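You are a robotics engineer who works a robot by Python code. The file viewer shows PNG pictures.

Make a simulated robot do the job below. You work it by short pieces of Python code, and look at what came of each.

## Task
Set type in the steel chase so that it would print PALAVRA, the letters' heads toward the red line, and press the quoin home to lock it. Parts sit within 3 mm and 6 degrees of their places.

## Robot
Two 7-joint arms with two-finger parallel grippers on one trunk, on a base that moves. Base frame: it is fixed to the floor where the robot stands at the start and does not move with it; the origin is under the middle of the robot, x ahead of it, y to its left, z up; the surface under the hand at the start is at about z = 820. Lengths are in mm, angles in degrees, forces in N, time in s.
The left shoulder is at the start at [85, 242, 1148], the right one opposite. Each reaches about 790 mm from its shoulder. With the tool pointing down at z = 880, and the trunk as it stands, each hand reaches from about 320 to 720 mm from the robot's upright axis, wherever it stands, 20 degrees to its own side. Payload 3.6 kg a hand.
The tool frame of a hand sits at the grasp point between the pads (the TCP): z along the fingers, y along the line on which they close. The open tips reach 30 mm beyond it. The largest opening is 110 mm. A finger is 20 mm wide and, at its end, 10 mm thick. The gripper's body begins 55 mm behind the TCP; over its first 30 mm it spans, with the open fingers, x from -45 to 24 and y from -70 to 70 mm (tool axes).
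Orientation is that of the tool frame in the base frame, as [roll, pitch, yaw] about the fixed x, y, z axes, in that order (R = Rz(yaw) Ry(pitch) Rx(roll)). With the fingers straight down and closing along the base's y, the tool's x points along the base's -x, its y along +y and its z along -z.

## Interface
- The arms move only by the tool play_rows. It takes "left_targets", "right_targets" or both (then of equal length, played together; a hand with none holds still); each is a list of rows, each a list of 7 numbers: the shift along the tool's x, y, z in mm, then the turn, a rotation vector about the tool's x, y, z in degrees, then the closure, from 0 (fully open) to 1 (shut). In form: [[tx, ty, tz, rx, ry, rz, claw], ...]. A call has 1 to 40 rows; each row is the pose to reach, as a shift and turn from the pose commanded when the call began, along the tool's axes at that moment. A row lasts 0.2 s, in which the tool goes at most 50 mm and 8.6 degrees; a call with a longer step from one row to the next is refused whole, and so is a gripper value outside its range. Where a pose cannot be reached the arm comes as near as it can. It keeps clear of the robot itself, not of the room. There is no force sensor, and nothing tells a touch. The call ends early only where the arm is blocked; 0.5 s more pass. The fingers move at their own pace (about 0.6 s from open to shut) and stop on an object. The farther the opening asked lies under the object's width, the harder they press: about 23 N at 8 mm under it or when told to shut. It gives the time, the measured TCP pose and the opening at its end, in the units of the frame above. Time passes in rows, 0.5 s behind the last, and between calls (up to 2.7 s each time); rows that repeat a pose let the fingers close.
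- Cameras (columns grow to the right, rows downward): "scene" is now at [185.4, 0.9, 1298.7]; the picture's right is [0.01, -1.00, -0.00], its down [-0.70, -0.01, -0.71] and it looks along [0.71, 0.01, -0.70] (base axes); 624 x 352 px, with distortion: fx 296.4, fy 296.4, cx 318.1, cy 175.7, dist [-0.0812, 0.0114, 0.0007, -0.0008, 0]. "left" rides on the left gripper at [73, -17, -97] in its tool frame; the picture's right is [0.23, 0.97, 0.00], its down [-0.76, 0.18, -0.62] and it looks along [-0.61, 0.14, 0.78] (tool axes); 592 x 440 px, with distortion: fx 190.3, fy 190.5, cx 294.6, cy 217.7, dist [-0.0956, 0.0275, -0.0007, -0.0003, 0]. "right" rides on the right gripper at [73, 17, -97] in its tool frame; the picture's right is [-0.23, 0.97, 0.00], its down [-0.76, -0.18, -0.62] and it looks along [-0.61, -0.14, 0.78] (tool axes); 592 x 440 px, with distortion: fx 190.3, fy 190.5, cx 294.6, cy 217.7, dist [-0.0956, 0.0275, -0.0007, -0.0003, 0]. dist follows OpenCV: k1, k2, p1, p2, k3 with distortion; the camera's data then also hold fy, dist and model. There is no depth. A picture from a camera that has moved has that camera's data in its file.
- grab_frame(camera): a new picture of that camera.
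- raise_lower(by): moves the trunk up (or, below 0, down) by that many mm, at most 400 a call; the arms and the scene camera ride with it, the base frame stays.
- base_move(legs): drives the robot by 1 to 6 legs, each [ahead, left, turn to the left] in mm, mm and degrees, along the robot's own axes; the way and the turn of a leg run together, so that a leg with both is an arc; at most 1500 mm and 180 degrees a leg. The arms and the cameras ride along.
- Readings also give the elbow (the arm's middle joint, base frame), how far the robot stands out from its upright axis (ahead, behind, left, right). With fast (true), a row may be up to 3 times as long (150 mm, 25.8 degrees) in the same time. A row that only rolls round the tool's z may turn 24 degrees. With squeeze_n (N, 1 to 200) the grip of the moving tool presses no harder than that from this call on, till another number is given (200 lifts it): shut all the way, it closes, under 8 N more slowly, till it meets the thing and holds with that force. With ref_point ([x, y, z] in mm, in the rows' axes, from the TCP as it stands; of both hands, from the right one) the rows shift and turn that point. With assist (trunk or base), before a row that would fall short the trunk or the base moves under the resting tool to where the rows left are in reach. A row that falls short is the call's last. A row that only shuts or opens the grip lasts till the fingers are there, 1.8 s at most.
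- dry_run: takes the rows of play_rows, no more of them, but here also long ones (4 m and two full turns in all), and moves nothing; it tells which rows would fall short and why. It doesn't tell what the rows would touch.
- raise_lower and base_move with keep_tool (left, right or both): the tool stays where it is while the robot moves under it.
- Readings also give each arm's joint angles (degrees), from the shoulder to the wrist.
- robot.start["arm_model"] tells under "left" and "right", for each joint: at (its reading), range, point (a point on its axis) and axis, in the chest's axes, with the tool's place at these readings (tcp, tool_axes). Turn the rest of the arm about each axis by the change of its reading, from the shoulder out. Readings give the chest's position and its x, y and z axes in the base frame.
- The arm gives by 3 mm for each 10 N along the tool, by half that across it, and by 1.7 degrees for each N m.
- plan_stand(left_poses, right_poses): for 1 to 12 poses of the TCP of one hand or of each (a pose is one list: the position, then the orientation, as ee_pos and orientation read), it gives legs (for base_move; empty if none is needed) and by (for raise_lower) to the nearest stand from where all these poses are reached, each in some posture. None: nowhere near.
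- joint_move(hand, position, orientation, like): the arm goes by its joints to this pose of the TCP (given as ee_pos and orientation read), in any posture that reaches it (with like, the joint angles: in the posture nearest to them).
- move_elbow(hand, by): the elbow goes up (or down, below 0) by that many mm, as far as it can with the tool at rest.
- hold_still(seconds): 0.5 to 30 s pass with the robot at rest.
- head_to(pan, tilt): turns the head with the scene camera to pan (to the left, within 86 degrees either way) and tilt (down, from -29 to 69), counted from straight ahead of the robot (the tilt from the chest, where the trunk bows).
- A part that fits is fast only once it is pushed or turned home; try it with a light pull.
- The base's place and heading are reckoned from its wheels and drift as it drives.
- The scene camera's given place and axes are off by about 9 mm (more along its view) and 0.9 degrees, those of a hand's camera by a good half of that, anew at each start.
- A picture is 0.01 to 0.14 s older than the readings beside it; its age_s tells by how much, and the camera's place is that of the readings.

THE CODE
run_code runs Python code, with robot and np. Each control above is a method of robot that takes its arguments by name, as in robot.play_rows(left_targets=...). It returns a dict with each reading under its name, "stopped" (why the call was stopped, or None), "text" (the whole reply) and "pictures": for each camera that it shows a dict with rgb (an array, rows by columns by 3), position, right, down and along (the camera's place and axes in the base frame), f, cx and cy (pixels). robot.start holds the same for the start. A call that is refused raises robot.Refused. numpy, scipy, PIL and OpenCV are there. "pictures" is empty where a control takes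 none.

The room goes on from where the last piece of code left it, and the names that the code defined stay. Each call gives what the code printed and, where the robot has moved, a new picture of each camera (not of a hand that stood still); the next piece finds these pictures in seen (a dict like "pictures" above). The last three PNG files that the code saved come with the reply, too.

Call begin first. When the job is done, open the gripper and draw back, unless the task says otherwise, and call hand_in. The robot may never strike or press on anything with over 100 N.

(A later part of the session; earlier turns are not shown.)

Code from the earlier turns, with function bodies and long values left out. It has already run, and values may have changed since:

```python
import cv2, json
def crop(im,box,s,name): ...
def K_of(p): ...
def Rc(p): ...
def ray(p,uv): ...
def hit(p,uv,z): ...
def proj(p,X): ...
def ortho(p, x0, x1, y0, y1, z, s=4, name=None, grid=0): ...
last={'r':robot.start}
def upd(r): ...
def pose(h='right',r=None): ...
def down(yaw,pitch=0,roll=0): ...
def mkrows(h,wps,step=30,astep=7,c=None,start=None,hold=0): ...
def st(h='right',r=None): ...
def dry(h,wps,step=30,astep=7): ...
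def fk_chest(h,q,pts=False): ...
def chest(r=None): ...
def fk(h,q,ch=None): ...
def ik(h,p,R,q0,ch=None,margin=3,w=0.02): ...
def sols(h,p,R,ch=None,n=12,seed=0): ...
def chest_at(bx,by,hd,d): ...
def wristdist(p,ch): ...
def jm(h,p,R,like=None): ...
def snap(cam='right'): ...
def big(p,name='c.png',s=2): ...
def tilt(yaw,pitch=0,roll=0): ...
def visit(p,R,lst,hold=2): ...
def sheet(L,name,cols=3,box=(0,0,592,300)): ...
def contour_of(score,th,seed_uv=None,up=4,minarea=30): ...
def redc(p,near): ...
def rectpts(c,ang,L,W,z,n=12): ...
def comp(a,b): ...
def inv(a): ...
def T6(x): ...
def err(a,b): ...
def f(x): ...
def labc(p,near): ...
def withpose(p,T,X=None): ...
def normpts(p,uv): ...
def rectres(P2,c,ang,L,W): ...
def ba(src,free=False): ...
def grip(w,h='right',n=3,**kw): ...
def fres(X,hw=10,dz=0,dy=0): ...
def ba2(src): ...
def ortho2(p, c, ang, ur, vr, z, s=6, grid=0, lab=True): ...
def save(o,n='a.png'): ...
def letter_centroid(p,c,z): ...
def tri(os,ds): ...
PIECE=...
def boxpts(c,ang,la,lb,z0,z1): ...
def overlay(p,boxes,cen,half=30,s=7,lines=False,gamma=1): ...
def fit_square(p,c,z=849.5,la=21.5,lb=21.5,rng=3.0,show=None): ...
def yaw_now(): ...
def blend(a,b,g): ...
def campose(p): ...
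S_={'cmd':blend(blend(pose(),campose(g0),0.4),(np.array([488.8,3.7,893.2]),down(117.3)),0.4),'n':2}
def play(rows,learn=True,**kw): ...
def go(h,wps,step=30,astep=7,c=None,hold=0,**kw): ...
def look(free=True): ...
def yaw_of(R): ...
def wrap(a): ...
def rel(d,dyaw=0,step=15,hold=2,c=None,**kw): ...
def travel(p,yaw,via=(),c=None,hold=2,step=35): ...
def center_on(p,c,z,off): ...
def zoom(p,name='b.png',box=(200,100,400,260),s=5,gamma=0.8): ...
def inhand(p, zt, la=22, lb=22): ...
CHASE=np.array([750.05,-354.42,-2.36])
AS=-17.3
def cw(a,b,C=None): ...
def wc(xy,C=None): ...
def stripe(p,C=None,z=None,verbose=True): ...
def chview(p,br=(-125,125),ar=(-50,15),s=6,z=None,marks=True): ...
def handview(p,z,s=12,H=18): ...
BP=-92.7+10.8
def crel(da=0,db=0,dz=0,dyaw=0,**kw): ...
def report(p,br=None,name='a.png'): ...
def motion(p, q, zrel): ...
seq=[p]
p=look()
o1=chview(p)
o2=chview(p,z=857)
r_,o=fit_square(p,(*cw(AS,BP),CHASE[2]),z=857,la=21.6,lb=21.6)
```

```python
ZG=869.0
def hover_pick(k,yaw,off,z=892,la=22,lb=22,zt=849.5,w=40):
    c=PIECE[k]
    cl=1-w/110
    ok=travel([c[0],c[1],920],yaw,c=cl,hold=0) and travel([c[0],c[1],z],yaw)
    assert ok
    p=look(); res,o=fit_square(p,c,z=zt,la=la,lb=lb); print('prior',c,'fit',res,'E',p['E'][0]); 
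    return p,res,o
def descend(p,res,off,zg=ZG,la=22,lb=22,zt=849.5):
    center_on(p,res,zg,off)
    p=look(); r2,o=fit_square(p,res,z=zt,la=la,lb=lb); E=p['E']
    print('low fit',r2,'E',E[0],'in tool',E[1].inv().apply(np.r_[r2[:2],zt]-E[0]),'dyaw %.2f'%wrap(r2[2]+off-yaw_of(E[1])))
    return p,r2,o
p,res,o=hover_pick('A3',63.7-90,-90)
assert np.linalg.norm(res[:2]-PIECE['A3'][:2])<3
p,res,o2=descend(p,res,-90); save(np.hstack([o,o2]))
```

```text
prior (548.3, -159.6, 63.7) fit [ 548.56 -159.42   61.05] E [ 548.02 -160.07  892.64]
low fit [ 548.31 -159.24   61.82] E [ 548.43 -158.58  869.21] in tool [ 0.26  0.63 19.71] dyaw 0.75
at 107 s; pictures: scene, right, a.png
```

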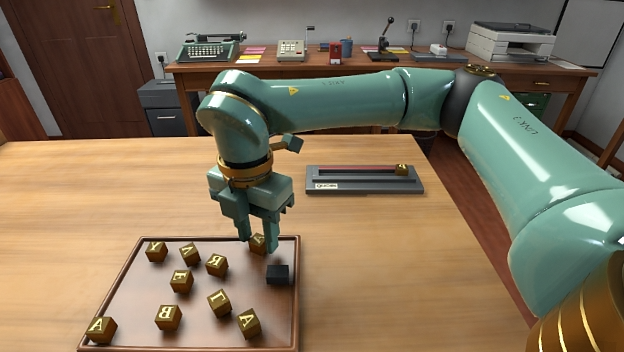

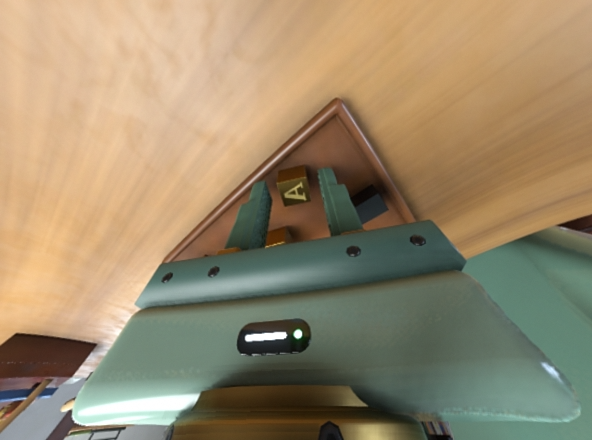

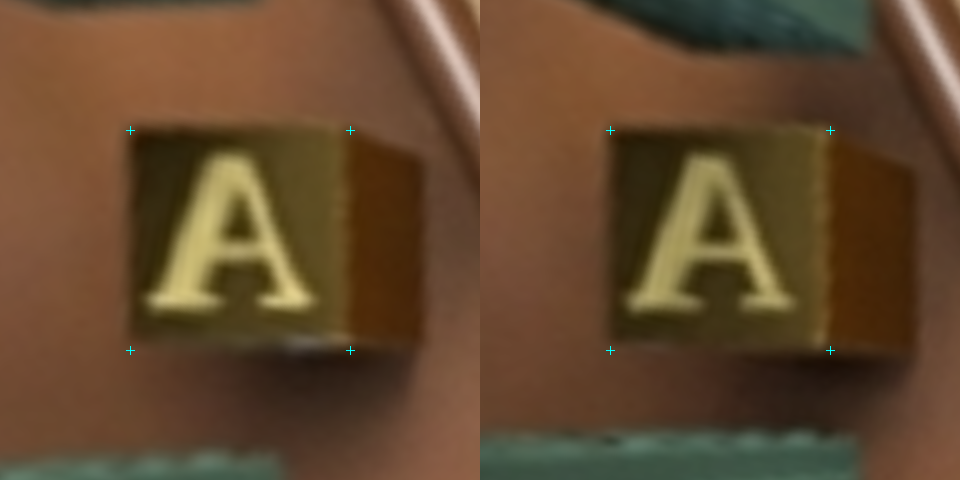

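```python
def take(zt=19.5):
    grip(0,n=7,squeeze_n=8); grip(0,n=3,squeeze_n=200); print('width',last['r']['right_width'])
    rel([0,0,50],step=20,hold=1)
    print('width',last['r']['right_width']); assert 19<last['r']['right_width']<24
def to_chase(b,yp):
    ok=travel([*cw(AS,b),918],yp); assert ok
    p=look(); so=stripe(p); return p,so
take()
p,so=to_chase(-45,-92.36)
save(chview(p)); save(np.hstack([handview(p,19.5),handview(p,40)]),'b.png')
```

```text
width 21.4
width 21.4
stripe b -90.8 63.0 n 264 a0 -0.04 dang 0.05 mean a -0.06 w 5.83 rms 0.04 ends [None, -91.59]
at 114 s; pictures: scene, right, a.png, b.png
```

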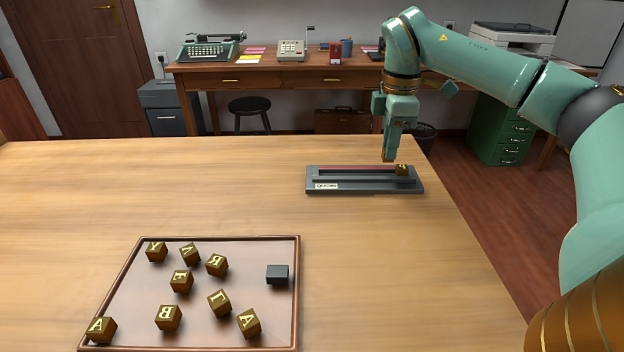

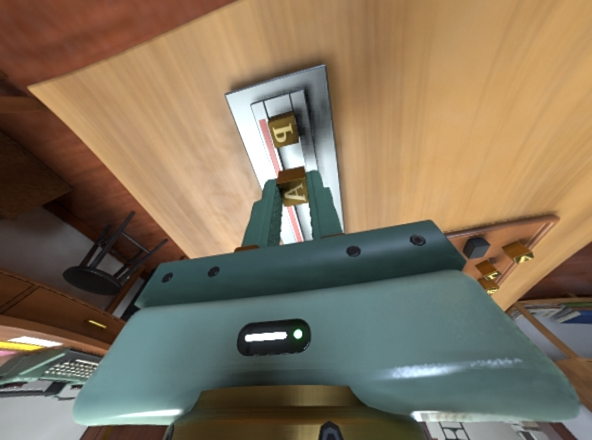

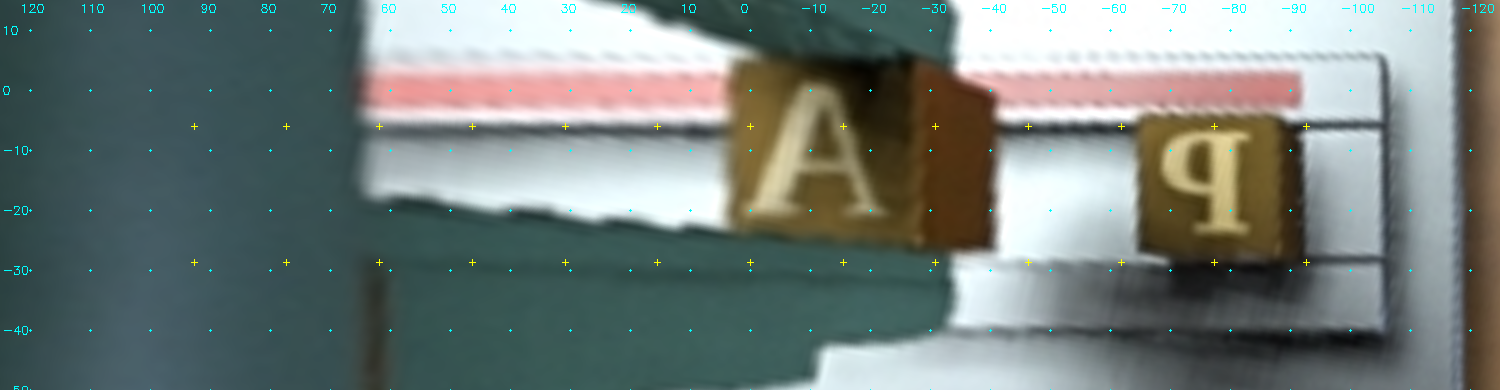

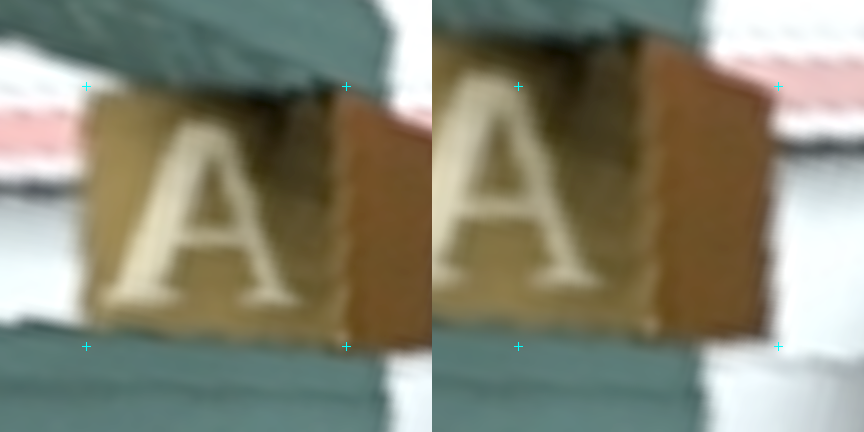

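```python
def align(b,yp,z=887.5):
    assert travel([*cw(AS,b),z],yp,step=15)
    for i in range(4):
        p=look(); so=report(p)
        d=AS-so['a']
        if abs(d)<0.25: return p,so
        assert abs(d)<3
        crel(d,0,0,learn=False)
    raise Exception('not aligned')
def lower_in(p,z=879):
    z0=S_['cmd'][0][2]; crel(0,0,z-z0,step=2.5,learn=False)
    q=look(); so=report(q); print('dev',S_['e'][:3])
    save(np.hstack([handview(p,19.5),handview(q,19.5)]),'b.png')
    return q,so
p,so=align(-54,-92.36)
q,so=lower_in(p)
```

```text
stripe b -90.8 23.6 n 181 a0 0.02 dang 0.01 mean a 0.02 w 5.63 rms 0.05 ends [None, -92.49]
tcp in chase [-17.1  -54.12] z 887.65 yaw -92.38 read [ 731. -408.  888.] cmd [ 730.94 -408.07  887.57] w 21.3
a rel stripe -17.13 (want -17.30)
stripe b -90.8 14.4 n 137 a0 0.19 dang 0.01 mean a 0.19 w 5.65 rms 0.06 ends [None, -92.62]
tcp in chase [-17.26 -54.02] z 878.55 yaw -92.38 read [ 730.9 -408.9  878. ] cmd [ 730.94 -408.07  879.  ] w 21.3
a rel stripe -17.44 (want -17.30)
dev [-0.04 -0.83 -1.  ]
at 117 s; pictures: scene, right, a.png, b.png
```

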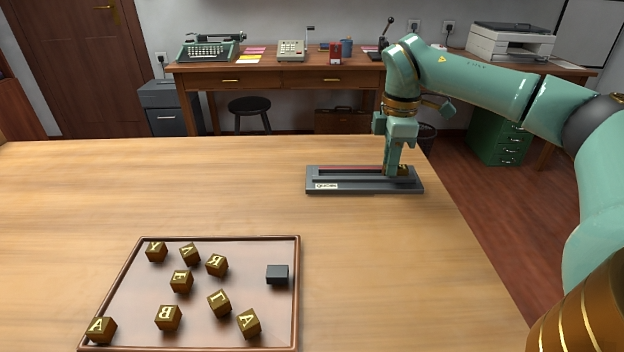

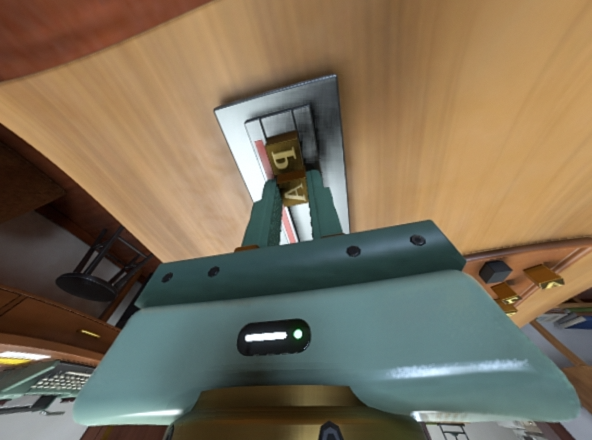

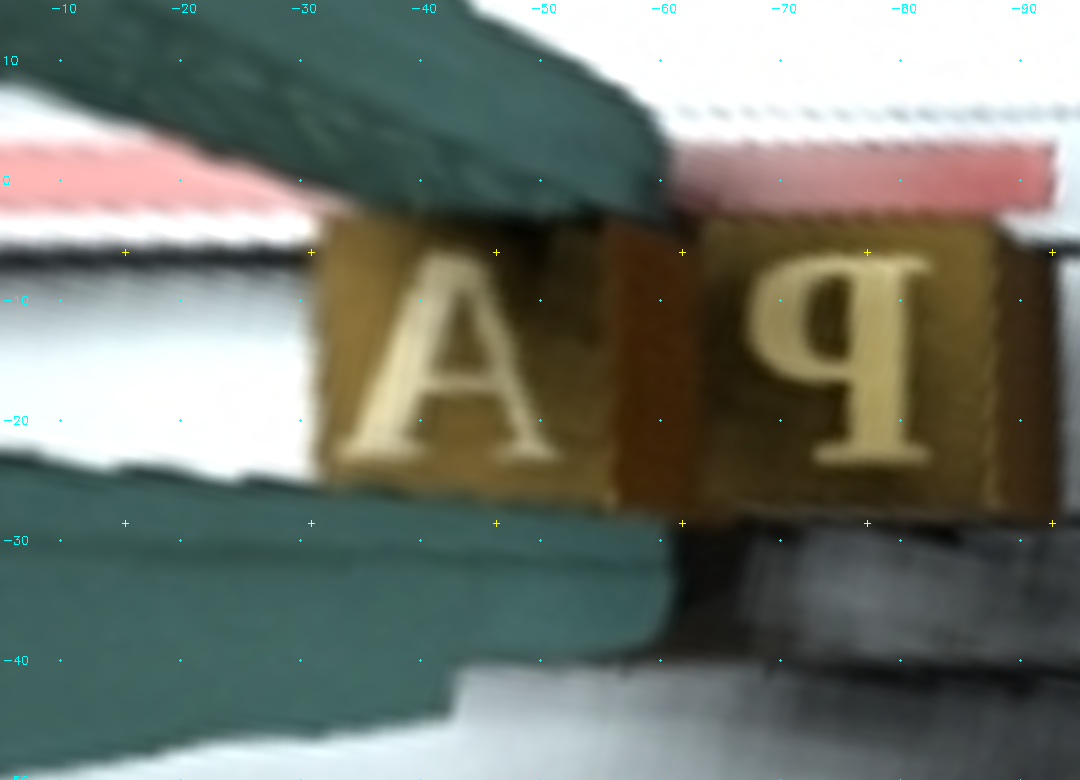

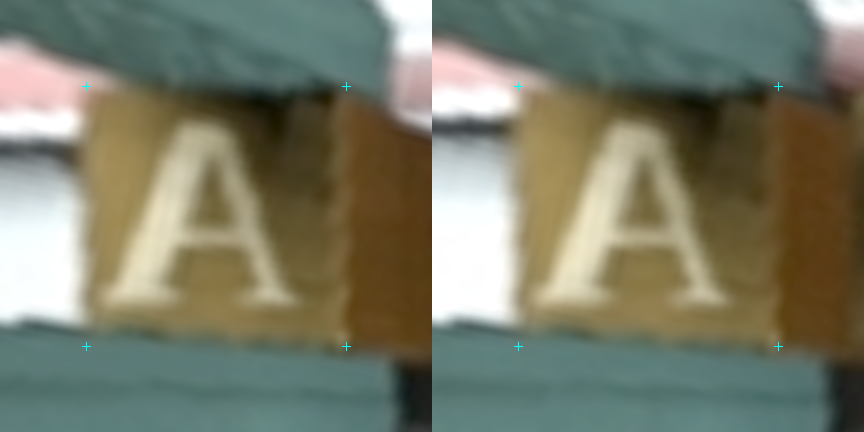

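```python
seq=[q]
for d in((0.1,-4,-1),(0,-1.2,0),(0,-1,0),(0,-1,0)):
    crel(*d,step=2,learn=False); x=look(); seq.append(x); so=stripe(x,verbose=False)
    print(d,'cmd b %.2f'%wc(S_['cmd'][0])[1],'tcp from end',None if so['ends'][1] is None else round(wc(x['E'][0])[1]-so['ends'][1],2),motion(seq[-2],seq[-1],40))
save(np.vstack([chview(x,(-110,-30),(-35,5),s=8,z=857,marks=False) for x in seq[1:]]))
```

```text
(0.1, -4, -1) cmd b -57.99 tcp from end 34.85 (array([ 3.76,  0.14, -0.76]), 0.9034083595049758)
(0, -1.2, 0) cmd b -59.19 tcp from end 33.8 (array([ 1.11, -0.28, -0.25]), 0.9734616441900581)
(0, -1, 0) cmd b -60.19 tcp from end 32.7 (array([0.92, 0.46, 0.21]), 0.9754929414288245)
(0, -1, 0) cmd b -61.19 tcp from end 32.16 (array([0.67, 0.04, 0.65]), 0.9851260119782485)
at 120 s; pictures: scene, right, a.png
```

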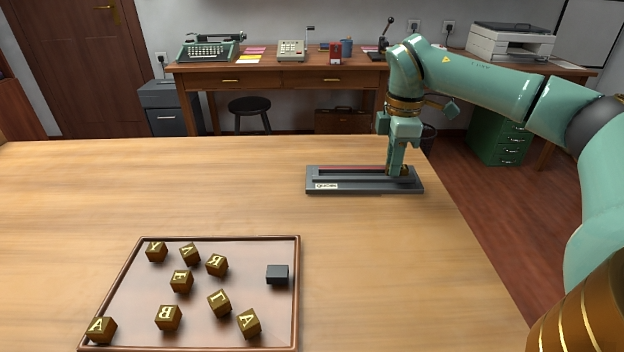

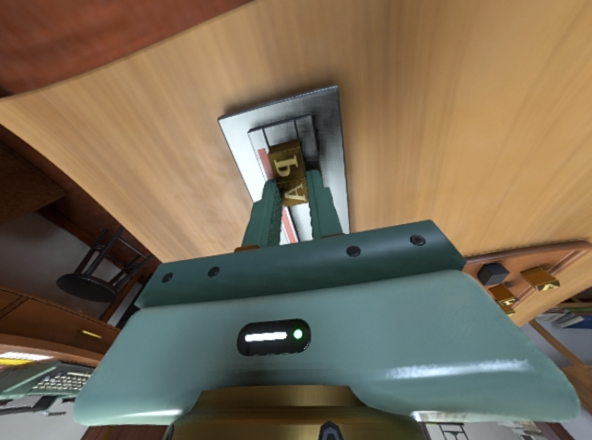

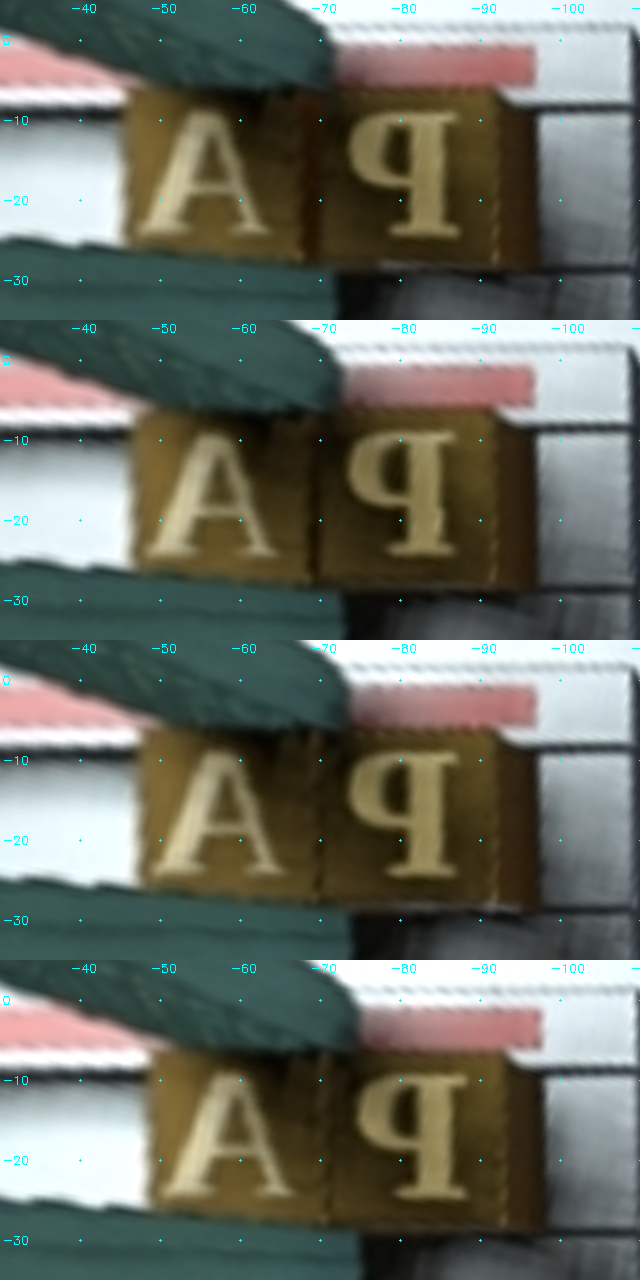

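```python
def release(back=0.5,z=876.3):
    crel(0,back,z-S_['cmd'][0][2],learn=False,hold=1)
    grip(34); crel(0,0,28,hold=0,learn=False)
def survey(b,yp):
    travel([*cw(AS,b),915],yp)
    p=look(); so=stripe(p); save(np.vstack([chview(p),chview(p,z=857,marks=False)])); return p
def rowfit(p,n,pitch=22):
    for i in range(n):
        r_,o=fit_square(p,(*cw(AS,-81.7+pitch*i),CHASE[2]),z=857,la=22,lb=22,rng=2); print(i,wc(r_[:2]),round(r_[2]-CHASE[2],1))
release(); p=survey(5,-92.36); rowfit(p,2)
```

```text
stripe b -70.8 90.8 n 428 a0 -0.56 dang 0.05 mean a -0.55 w 5.60 rms 0.06 ends [93.43, -92.97]
0 [-18.61 -81.37] -0.3
1 [-18.87 -59.53] 0.0
at 123 s; pictures: scene, right, a.png
```

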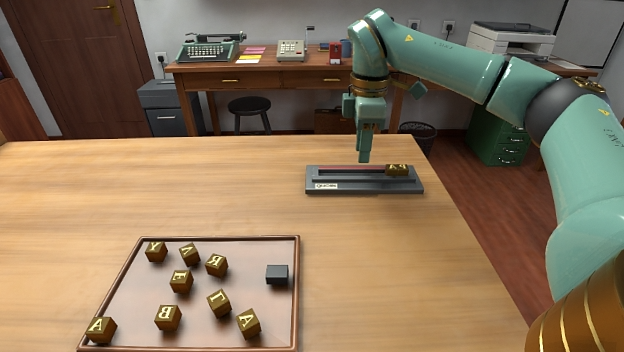

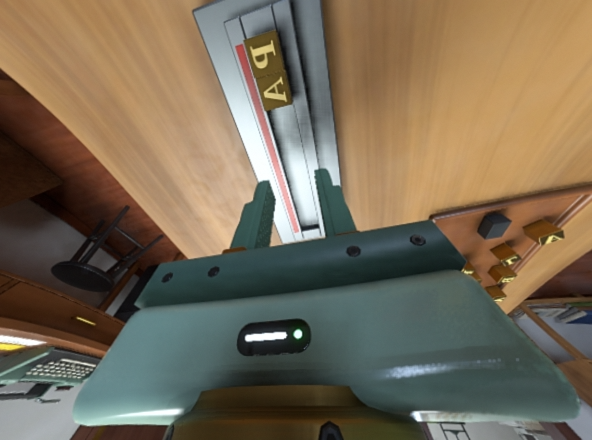

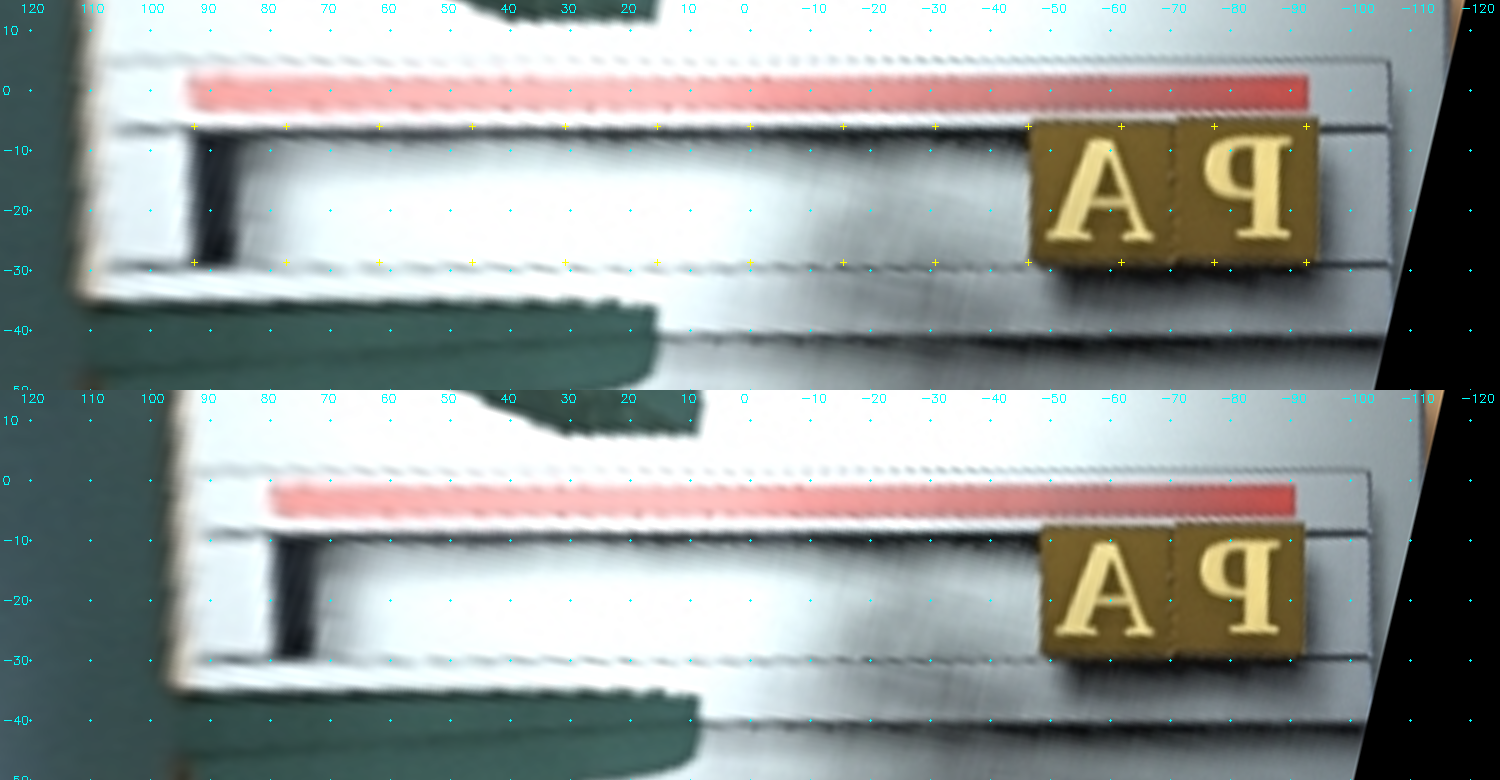

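```python
p,res,o=hover_pick('L',127-90,-90)
assert np.linalg.norm(res[:2]-PIECE['L'][:2])<3
p,res,o2=descend(p,res,-90); save(np.hstack([o,o2]))
```

```text
prior (446.3, -118.5, 127) fit [ 447.62 -118.51  127.  ] E [ 445.54 -118.19  892.5 ]
low fit [ 447.86 -118.32  127.49] E [ 449.27 -118.91  868.85] in tool [-0.76 -1.32 19.35] dyaw 0.55
at 129 s; pictures: scene, right, a.png
```

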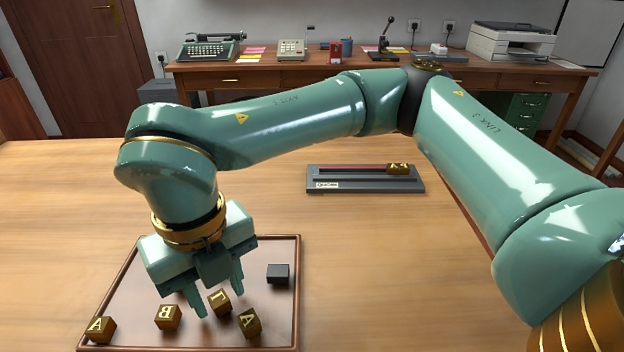

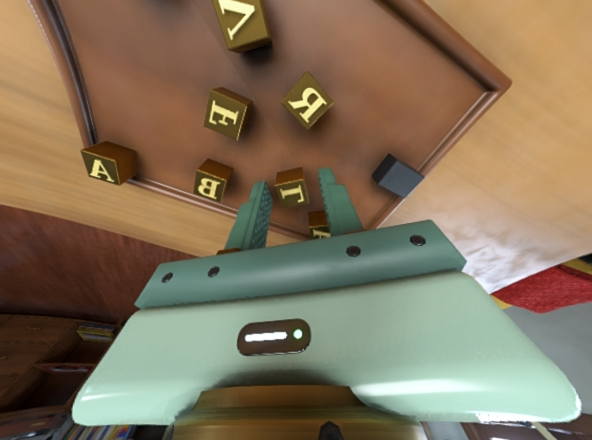

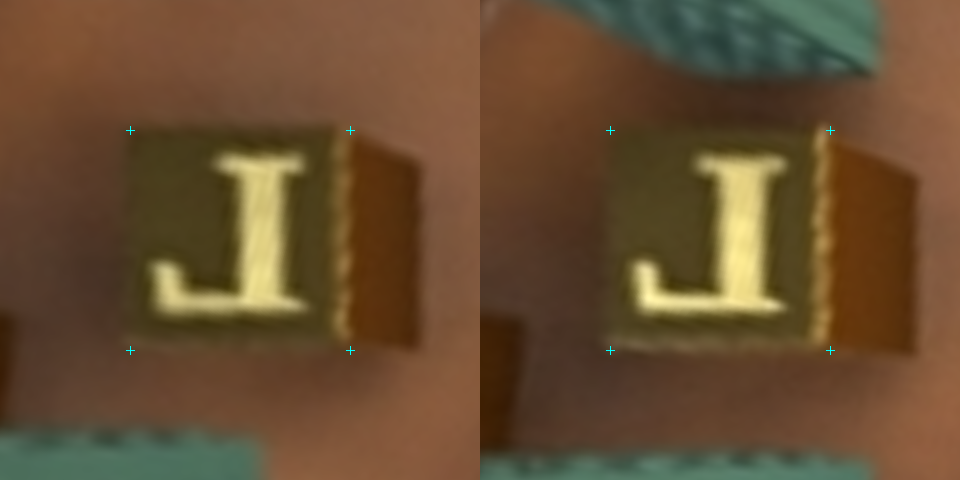

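```python
def recentre(p,res,off,zg=ZG,**kw):
    E=p['E']
    if np.linalg.norm(res[:2]-E[0][:2])>0.7:
        p,res,o=descend(p,res,off,zg,**kw)
    return p,res
p,res=recentre(p,res,-90)
take()
p,so=to_chase(-25,-92.36)
assert abs(so['k'][1])<1.5 and abs(so['ends'][1]+92.7)<2
p,so=align(-32.5,-92.36)
save(np.hstack([handview(p,19.5),handview(p,40)]),'b.png')
```

```text
low fit [ 447.74 -119.13  126.66] E [ 447.69 -118.07  869.46] in tool [-0.6   0.85 19.96] dyaw -0.81
width 21.3
width 21.2
stripe b -68.4 84.4 n 298 a0 -0.21 dang 0.09 mean a -0.27 w 5.75 rms 0.04 ends [None, -93.01]
stripe b 4.4 46.0 n 164 a0 -0.21 dang 0.09 mean a -0.25 w 5.70 rms 0.05 ends [None, -92.76]
tcp in chase [-16.66 -31.32] z 887.16 yaw -92.39 read [ 733.2 -385.   886.7] cmd [ 732.01 -386.37  887.39] w 21.2
a rel stripe -16.41 (want -17.30)
stripe b 9.6 46.4 n 171 a0 -0.12 dang 0.11 mean a -0.18 w 5.70 rms 0.04 ends [None, -92.55]
tcp in chase [-17.89 -31.6 ] z 887.82 yaw -92.38 read [ 731.3 -385.9  887.9] cmd [ 731.11 -386.33  887.39] w 21.2
a rel stripe -17.71 (want -17.30)
stripe b 8.2 46.6 n 169 a0 -0.07 dang 0.02 mean a -0.08 w 5.67 rms 0.05 ends [None, -92.48]
tcp in chase [-17.7  -31.67] z 887.82 yaw -92.39 read [ 731.3 -386.   887.9] cmd [ 731.53 -386.35  887.39] w 21.2
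a rel stripe -17.61 (want -17.30)
stripe b -90.8 46.4 n 176 a0 -0.09 dang -0.02 mean a -0.08 w 5.73 rms 0.06 ends [None, -91.97]
tcp in chase [-17.26 -31.75] z 887.95 yaw -92.40 read [ 731.7 -385.8  889. ] cmd [ 731.84 -386.36  887.39] w 21.2
a rel stripe -17.17 (want -17.30)
at 142 s; pictures: scene, right, a.png, b.png
```

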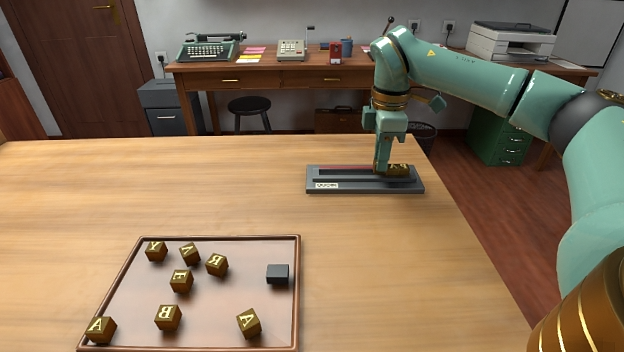

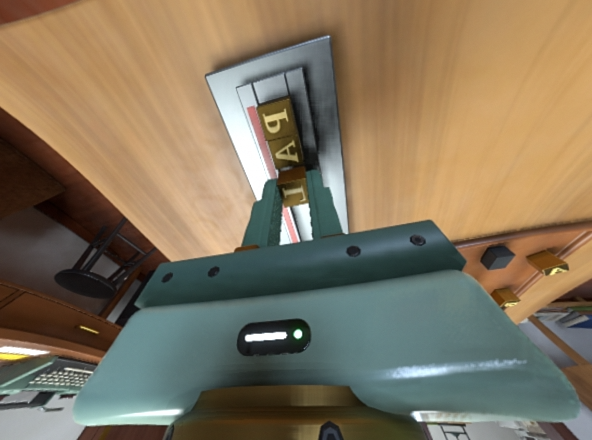

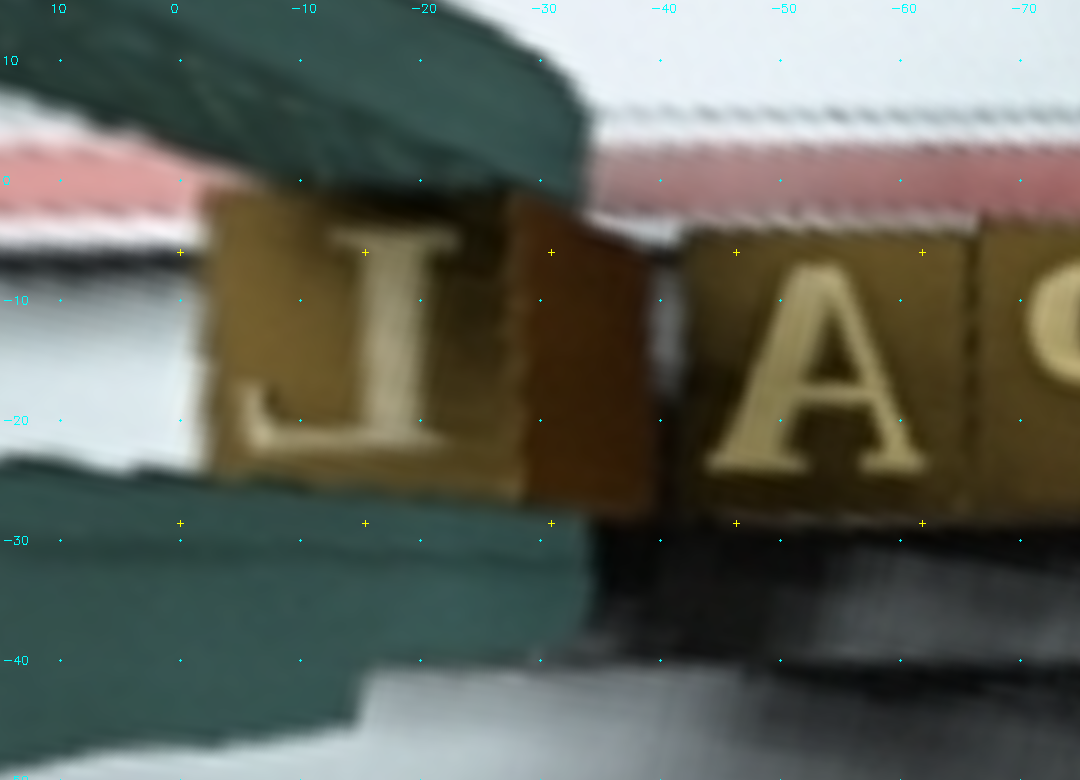

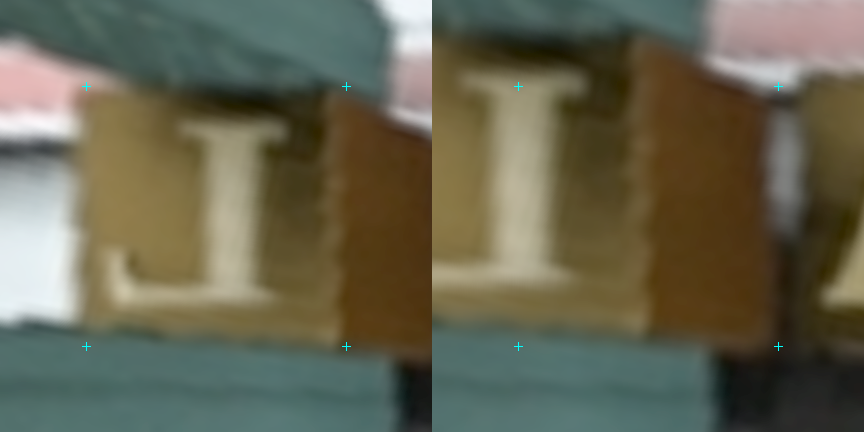

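```python
q,so=lower_in(p); assert abs(S_['e'][2])<2.5
def slide_to(b,q,so):
    cb=wc(S_['cmd'][0])[1]; da=float(np.clip(AS-so['a'],-.4,.4))
    crel(da,b-cb,-1,step=2,learn=False); x=look(); s2=stripe(x)
    print('cmd b %.2f'%wc(S_['cmd'][0])[1],'moved',motion(q,x,40),'asked %.2f'%(cb-b))
    t=round(b/10)*10; save(chview(x,(max(t-75,-115),t+45),(-35,5),s=9,z=857,marks=False)); return x
x=slide_to(-39.5,q,so)
```

```text
stripe b 3.4 36.8 n 164 a0 -0.13 dang 0.08 mean a -0.16 w 5.69 rms 0.04 ends [None, -92.71]
tcp in chase [-17.35 -32.1 ] z 879.24 yaw -92.34 read [ 731.3 -385.7  879.6] cmd [ 731.84 -386.36  879.  ] w 21.2
a rel stripe -17.20 (want -17.30)
dev [-0.54  0.66  0.6 ]
stripe b -0.8 29.0 n 150 a0 0.26 dang -0.03 mean a 0.26 w 5.72 rms 0.03 ends [None, -92.87]
Traceback (most recent call last):
  File "code46", line 8, in <module>
    x=slide_to(-39.5,q,so)
  File "code46", line 6, in slide_to
    print('cmd b %.2f'%wc(S_['cmd'][0])[1],'moved',motion(q,x,40),'asked %.2f'%(cb-b))
                                                   ~~~~~~^^^^^^^^
  File "code37", line 14, in motion
    cc,W=cv2.findTransformECC(G[0],G[1],W,cv2.MOTION_AFFINE,(3,100,1e-6),m,1)
         ~~~~~~~~~~~~~~~~~~~~^^^^^^^^^^^^^^^^^^^^^^^^^^^^^^^^^^^^^^^^^^^^^^^^
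cv2.error: OpenCV(4.12.0) /io/opencv/modules/video/src/ecc.cpp:589: error: (-7:Iterations do not converge) The algorithm stopped before its convergence. The correlation is going to be minimized. Images may be uncorrelated or non-overlapped in function 'findTransformECC'
at 145 s; pictures: scene, right, a.png, b.png
```

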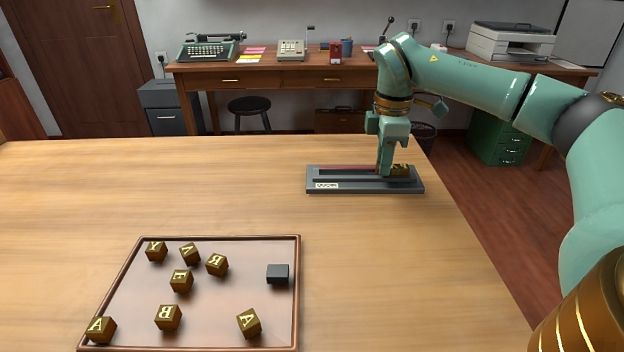

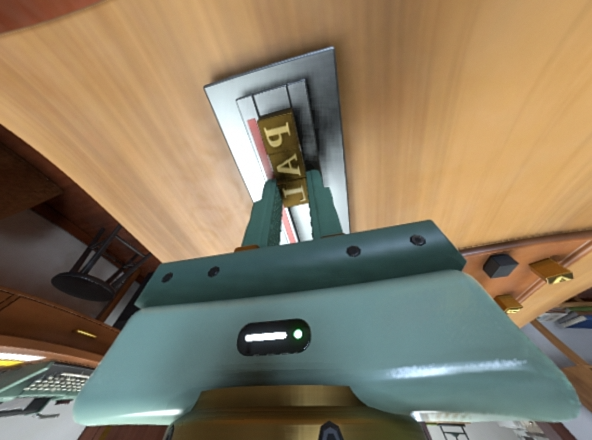

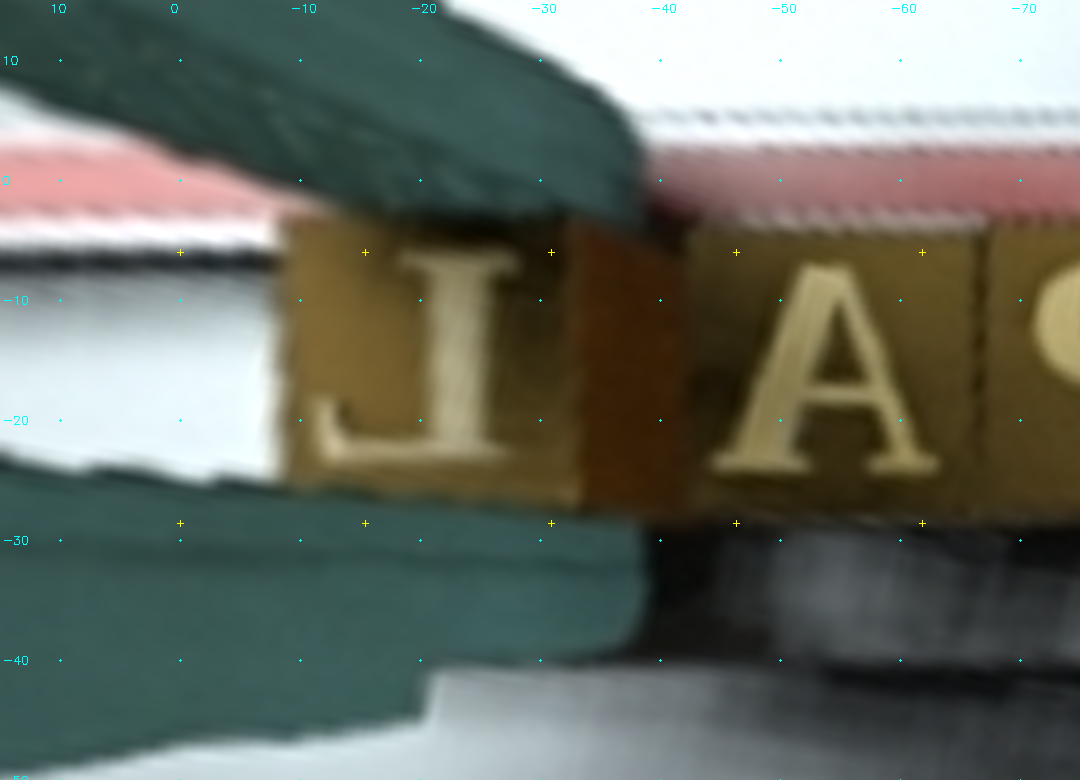

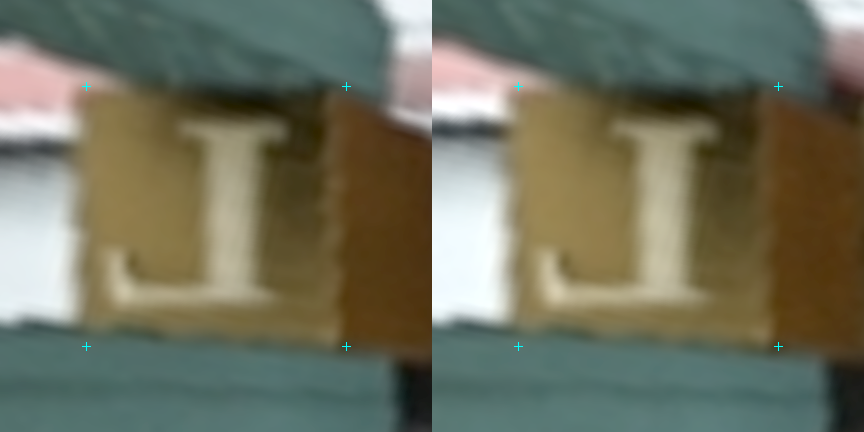

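```python
def slide_to(b,q,so):
    cb=wc(S_['cmd'][0])[1]; da=float(np.clip(AS-so['a'],-.4,.4))
    crel(da,b-cb,-1,step=2,learn=False); x=look(); s2=stripe(x)
    print('cmd b %.2f'%wc(S_['cmd'][0])[1],'est',wc(x['E'][0]),'dev',S_['e'][:3])
    t=round(b/10)*10; save(chview(x,(max(t-75,-115),t+45),(-35,5),s=9,z=857,marks=False),'c.png'); return x
release(); p=survey(10,-92.36); rowfit(p,3)
```

```text
stripe b -70.8 90.8 n 445 a0 -0.33 dang 0.08 mean a -0.34 w 5.60 rms 0.05 ends [93.22, -92.67]
0 [-18.27 -80.87] -0.9
1 [-18.68 -59.56] 0.6
2 [-18.37 -37.4 ] -0.0
at 148 s; pictures: scene, right, a.png
```

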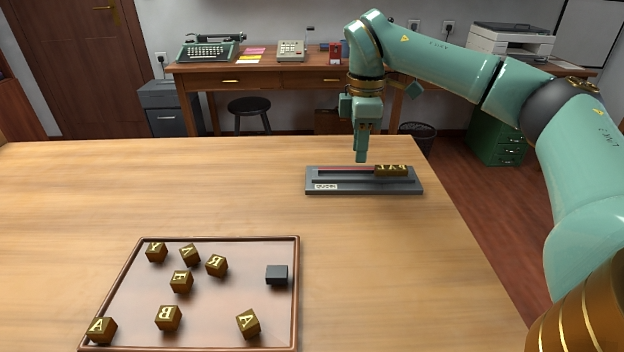

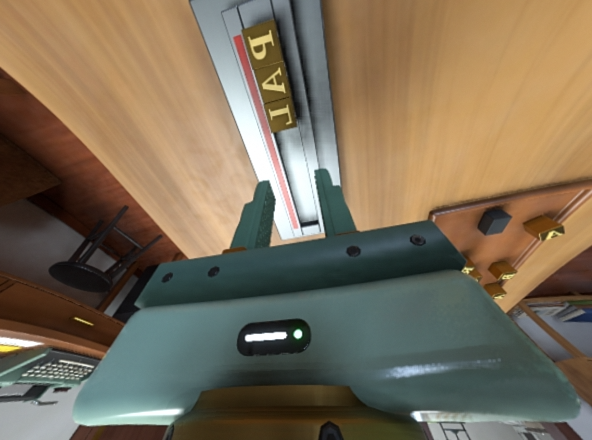

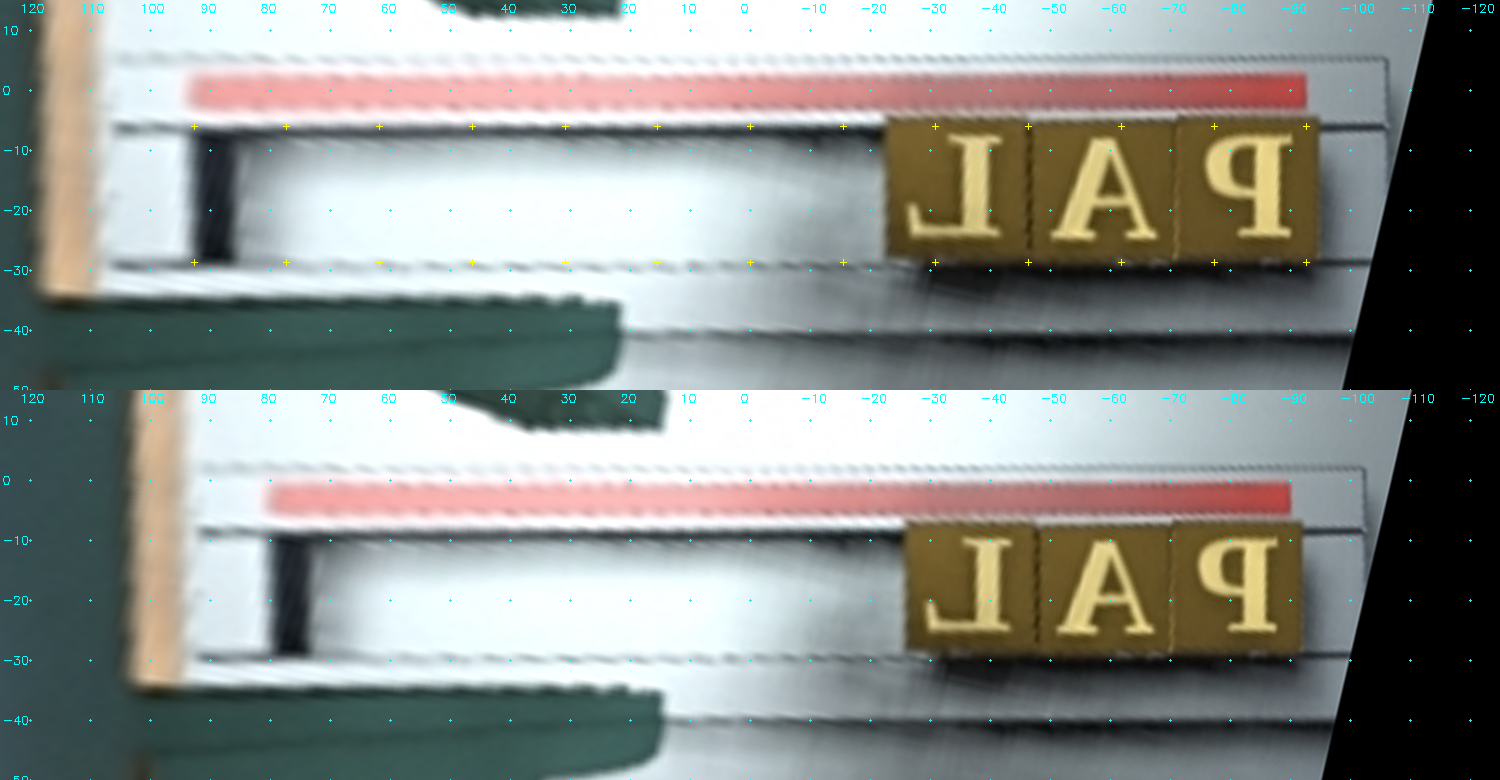

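```python
p,res,o=hover_pick('A2',-57.8+90,90)
assert np.linalg.norm(res[:2]-PIECE['A2'][:2])<3
p,res,o2=descend(p,res,90); save(np.hstack([o,o2]))
```

```text
prior (418.3, -159.6, -57.8) fit [ 419.15 -161.58  -58.99] E [ 417.5  -159.69  892.11]
low fit [ 419.22 -161.48  -58.73] E [ 419.24 -161.93  868.82] in tool [ 0.24 -0.42 19.32] dyaw 0.12
at 153 s; pictures: scene, right, a.png
```

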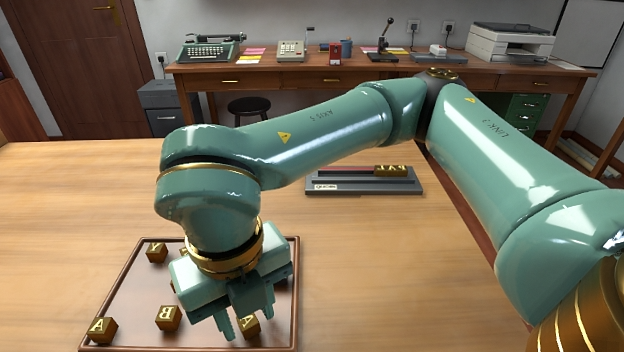

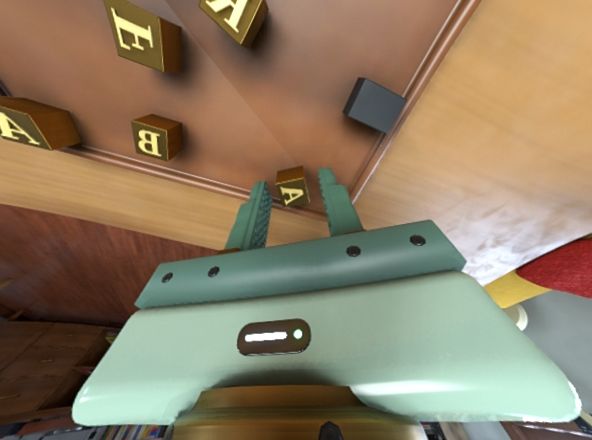

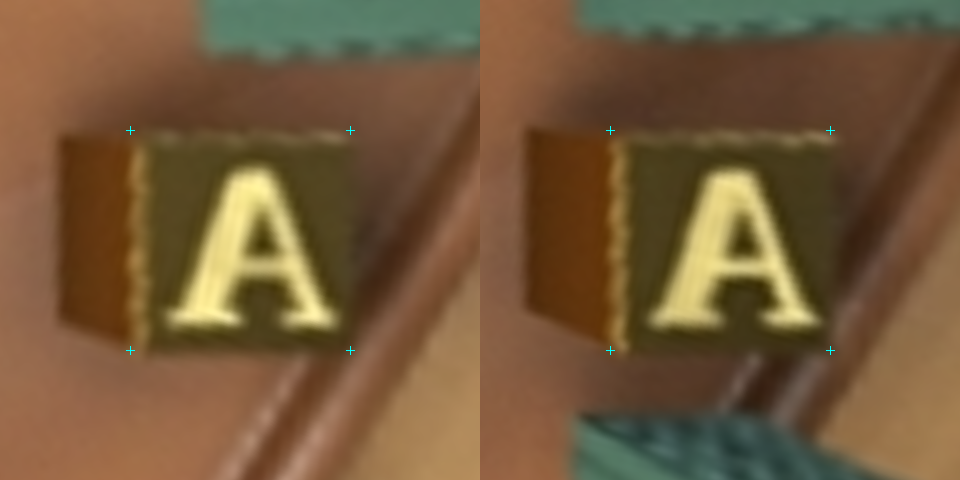

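```python
take()
p,so=to_chase(-5,87.64)
save(chview(p),'c.png')
assert abs(so['k'][1])<1.5
p,so=align(-10.5,87.64)
save(np.hstack([handview(p,19.5),handview(p,40)]),'b.png')
```

```text
width 21.2
width 21.1
stripe b -17.0 90.8 n 540 a0 -0.37 dang 0.02 mean a -0.38 w 5.77 rms 0.03 ends [92.44, None]
stripe b -7.8 90.8 n 494 a0 -0.20 dang 0.05 mean a -0.24 w 5.76 rms 0.02 ends [91.97, None]
tcp in chase [-16.59 -10.54] z 887.67 yaw 87.65 read [ 734.2 -364.7  888.1] cmd [ 732.93 -364.63  887.59] w 21.1
a rel stripe -16.39 (want -17.30)
stripe b -7.6 90.8 n 493 a0 -0.34 dang 0.05 mean a -0.37 w 5.76 rms 0.02 ends [91.85, None]
tcp in chase [-17.23 -10.36] z 887.62 yaw 87.66 read [ 733.8 -364.4  888. ] cmd [ 732.02 -364.59  887.59] w 21.1
a rel stripe -16.90 (want -17.30)
stripe b -7.6 90.8 n 493 a0 -0.47 dang 0.09 mean a -0.53 w 5.76 rms 0.04 ends [91.67, None]
tcp in chase [-18.22 -10.6 ] z 886.91 yaw 87.69 read [ 731.5 -364.7  886.7] cmd [ 731.62 -364.57  887.59] w 21.1
a rel stripe -17.76 (want -17.30)
stripe b -7.4 90.8 n 492 a0 -0.44 dang 0.07 mean a -0.50 w 5.75 rms 0.02 ends [91.36, None]
tcp in chase [-17.77 -10.37] z 887.01 yaw 87.69 read [ 732.  -364.3  886.9] cmd [ 732.08 -364.59  887.59] w 21.1
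a rel stripe -17.32 (want -17.30)
at 164 s; pictures: scene, right, c.png, a.png, b.png
```

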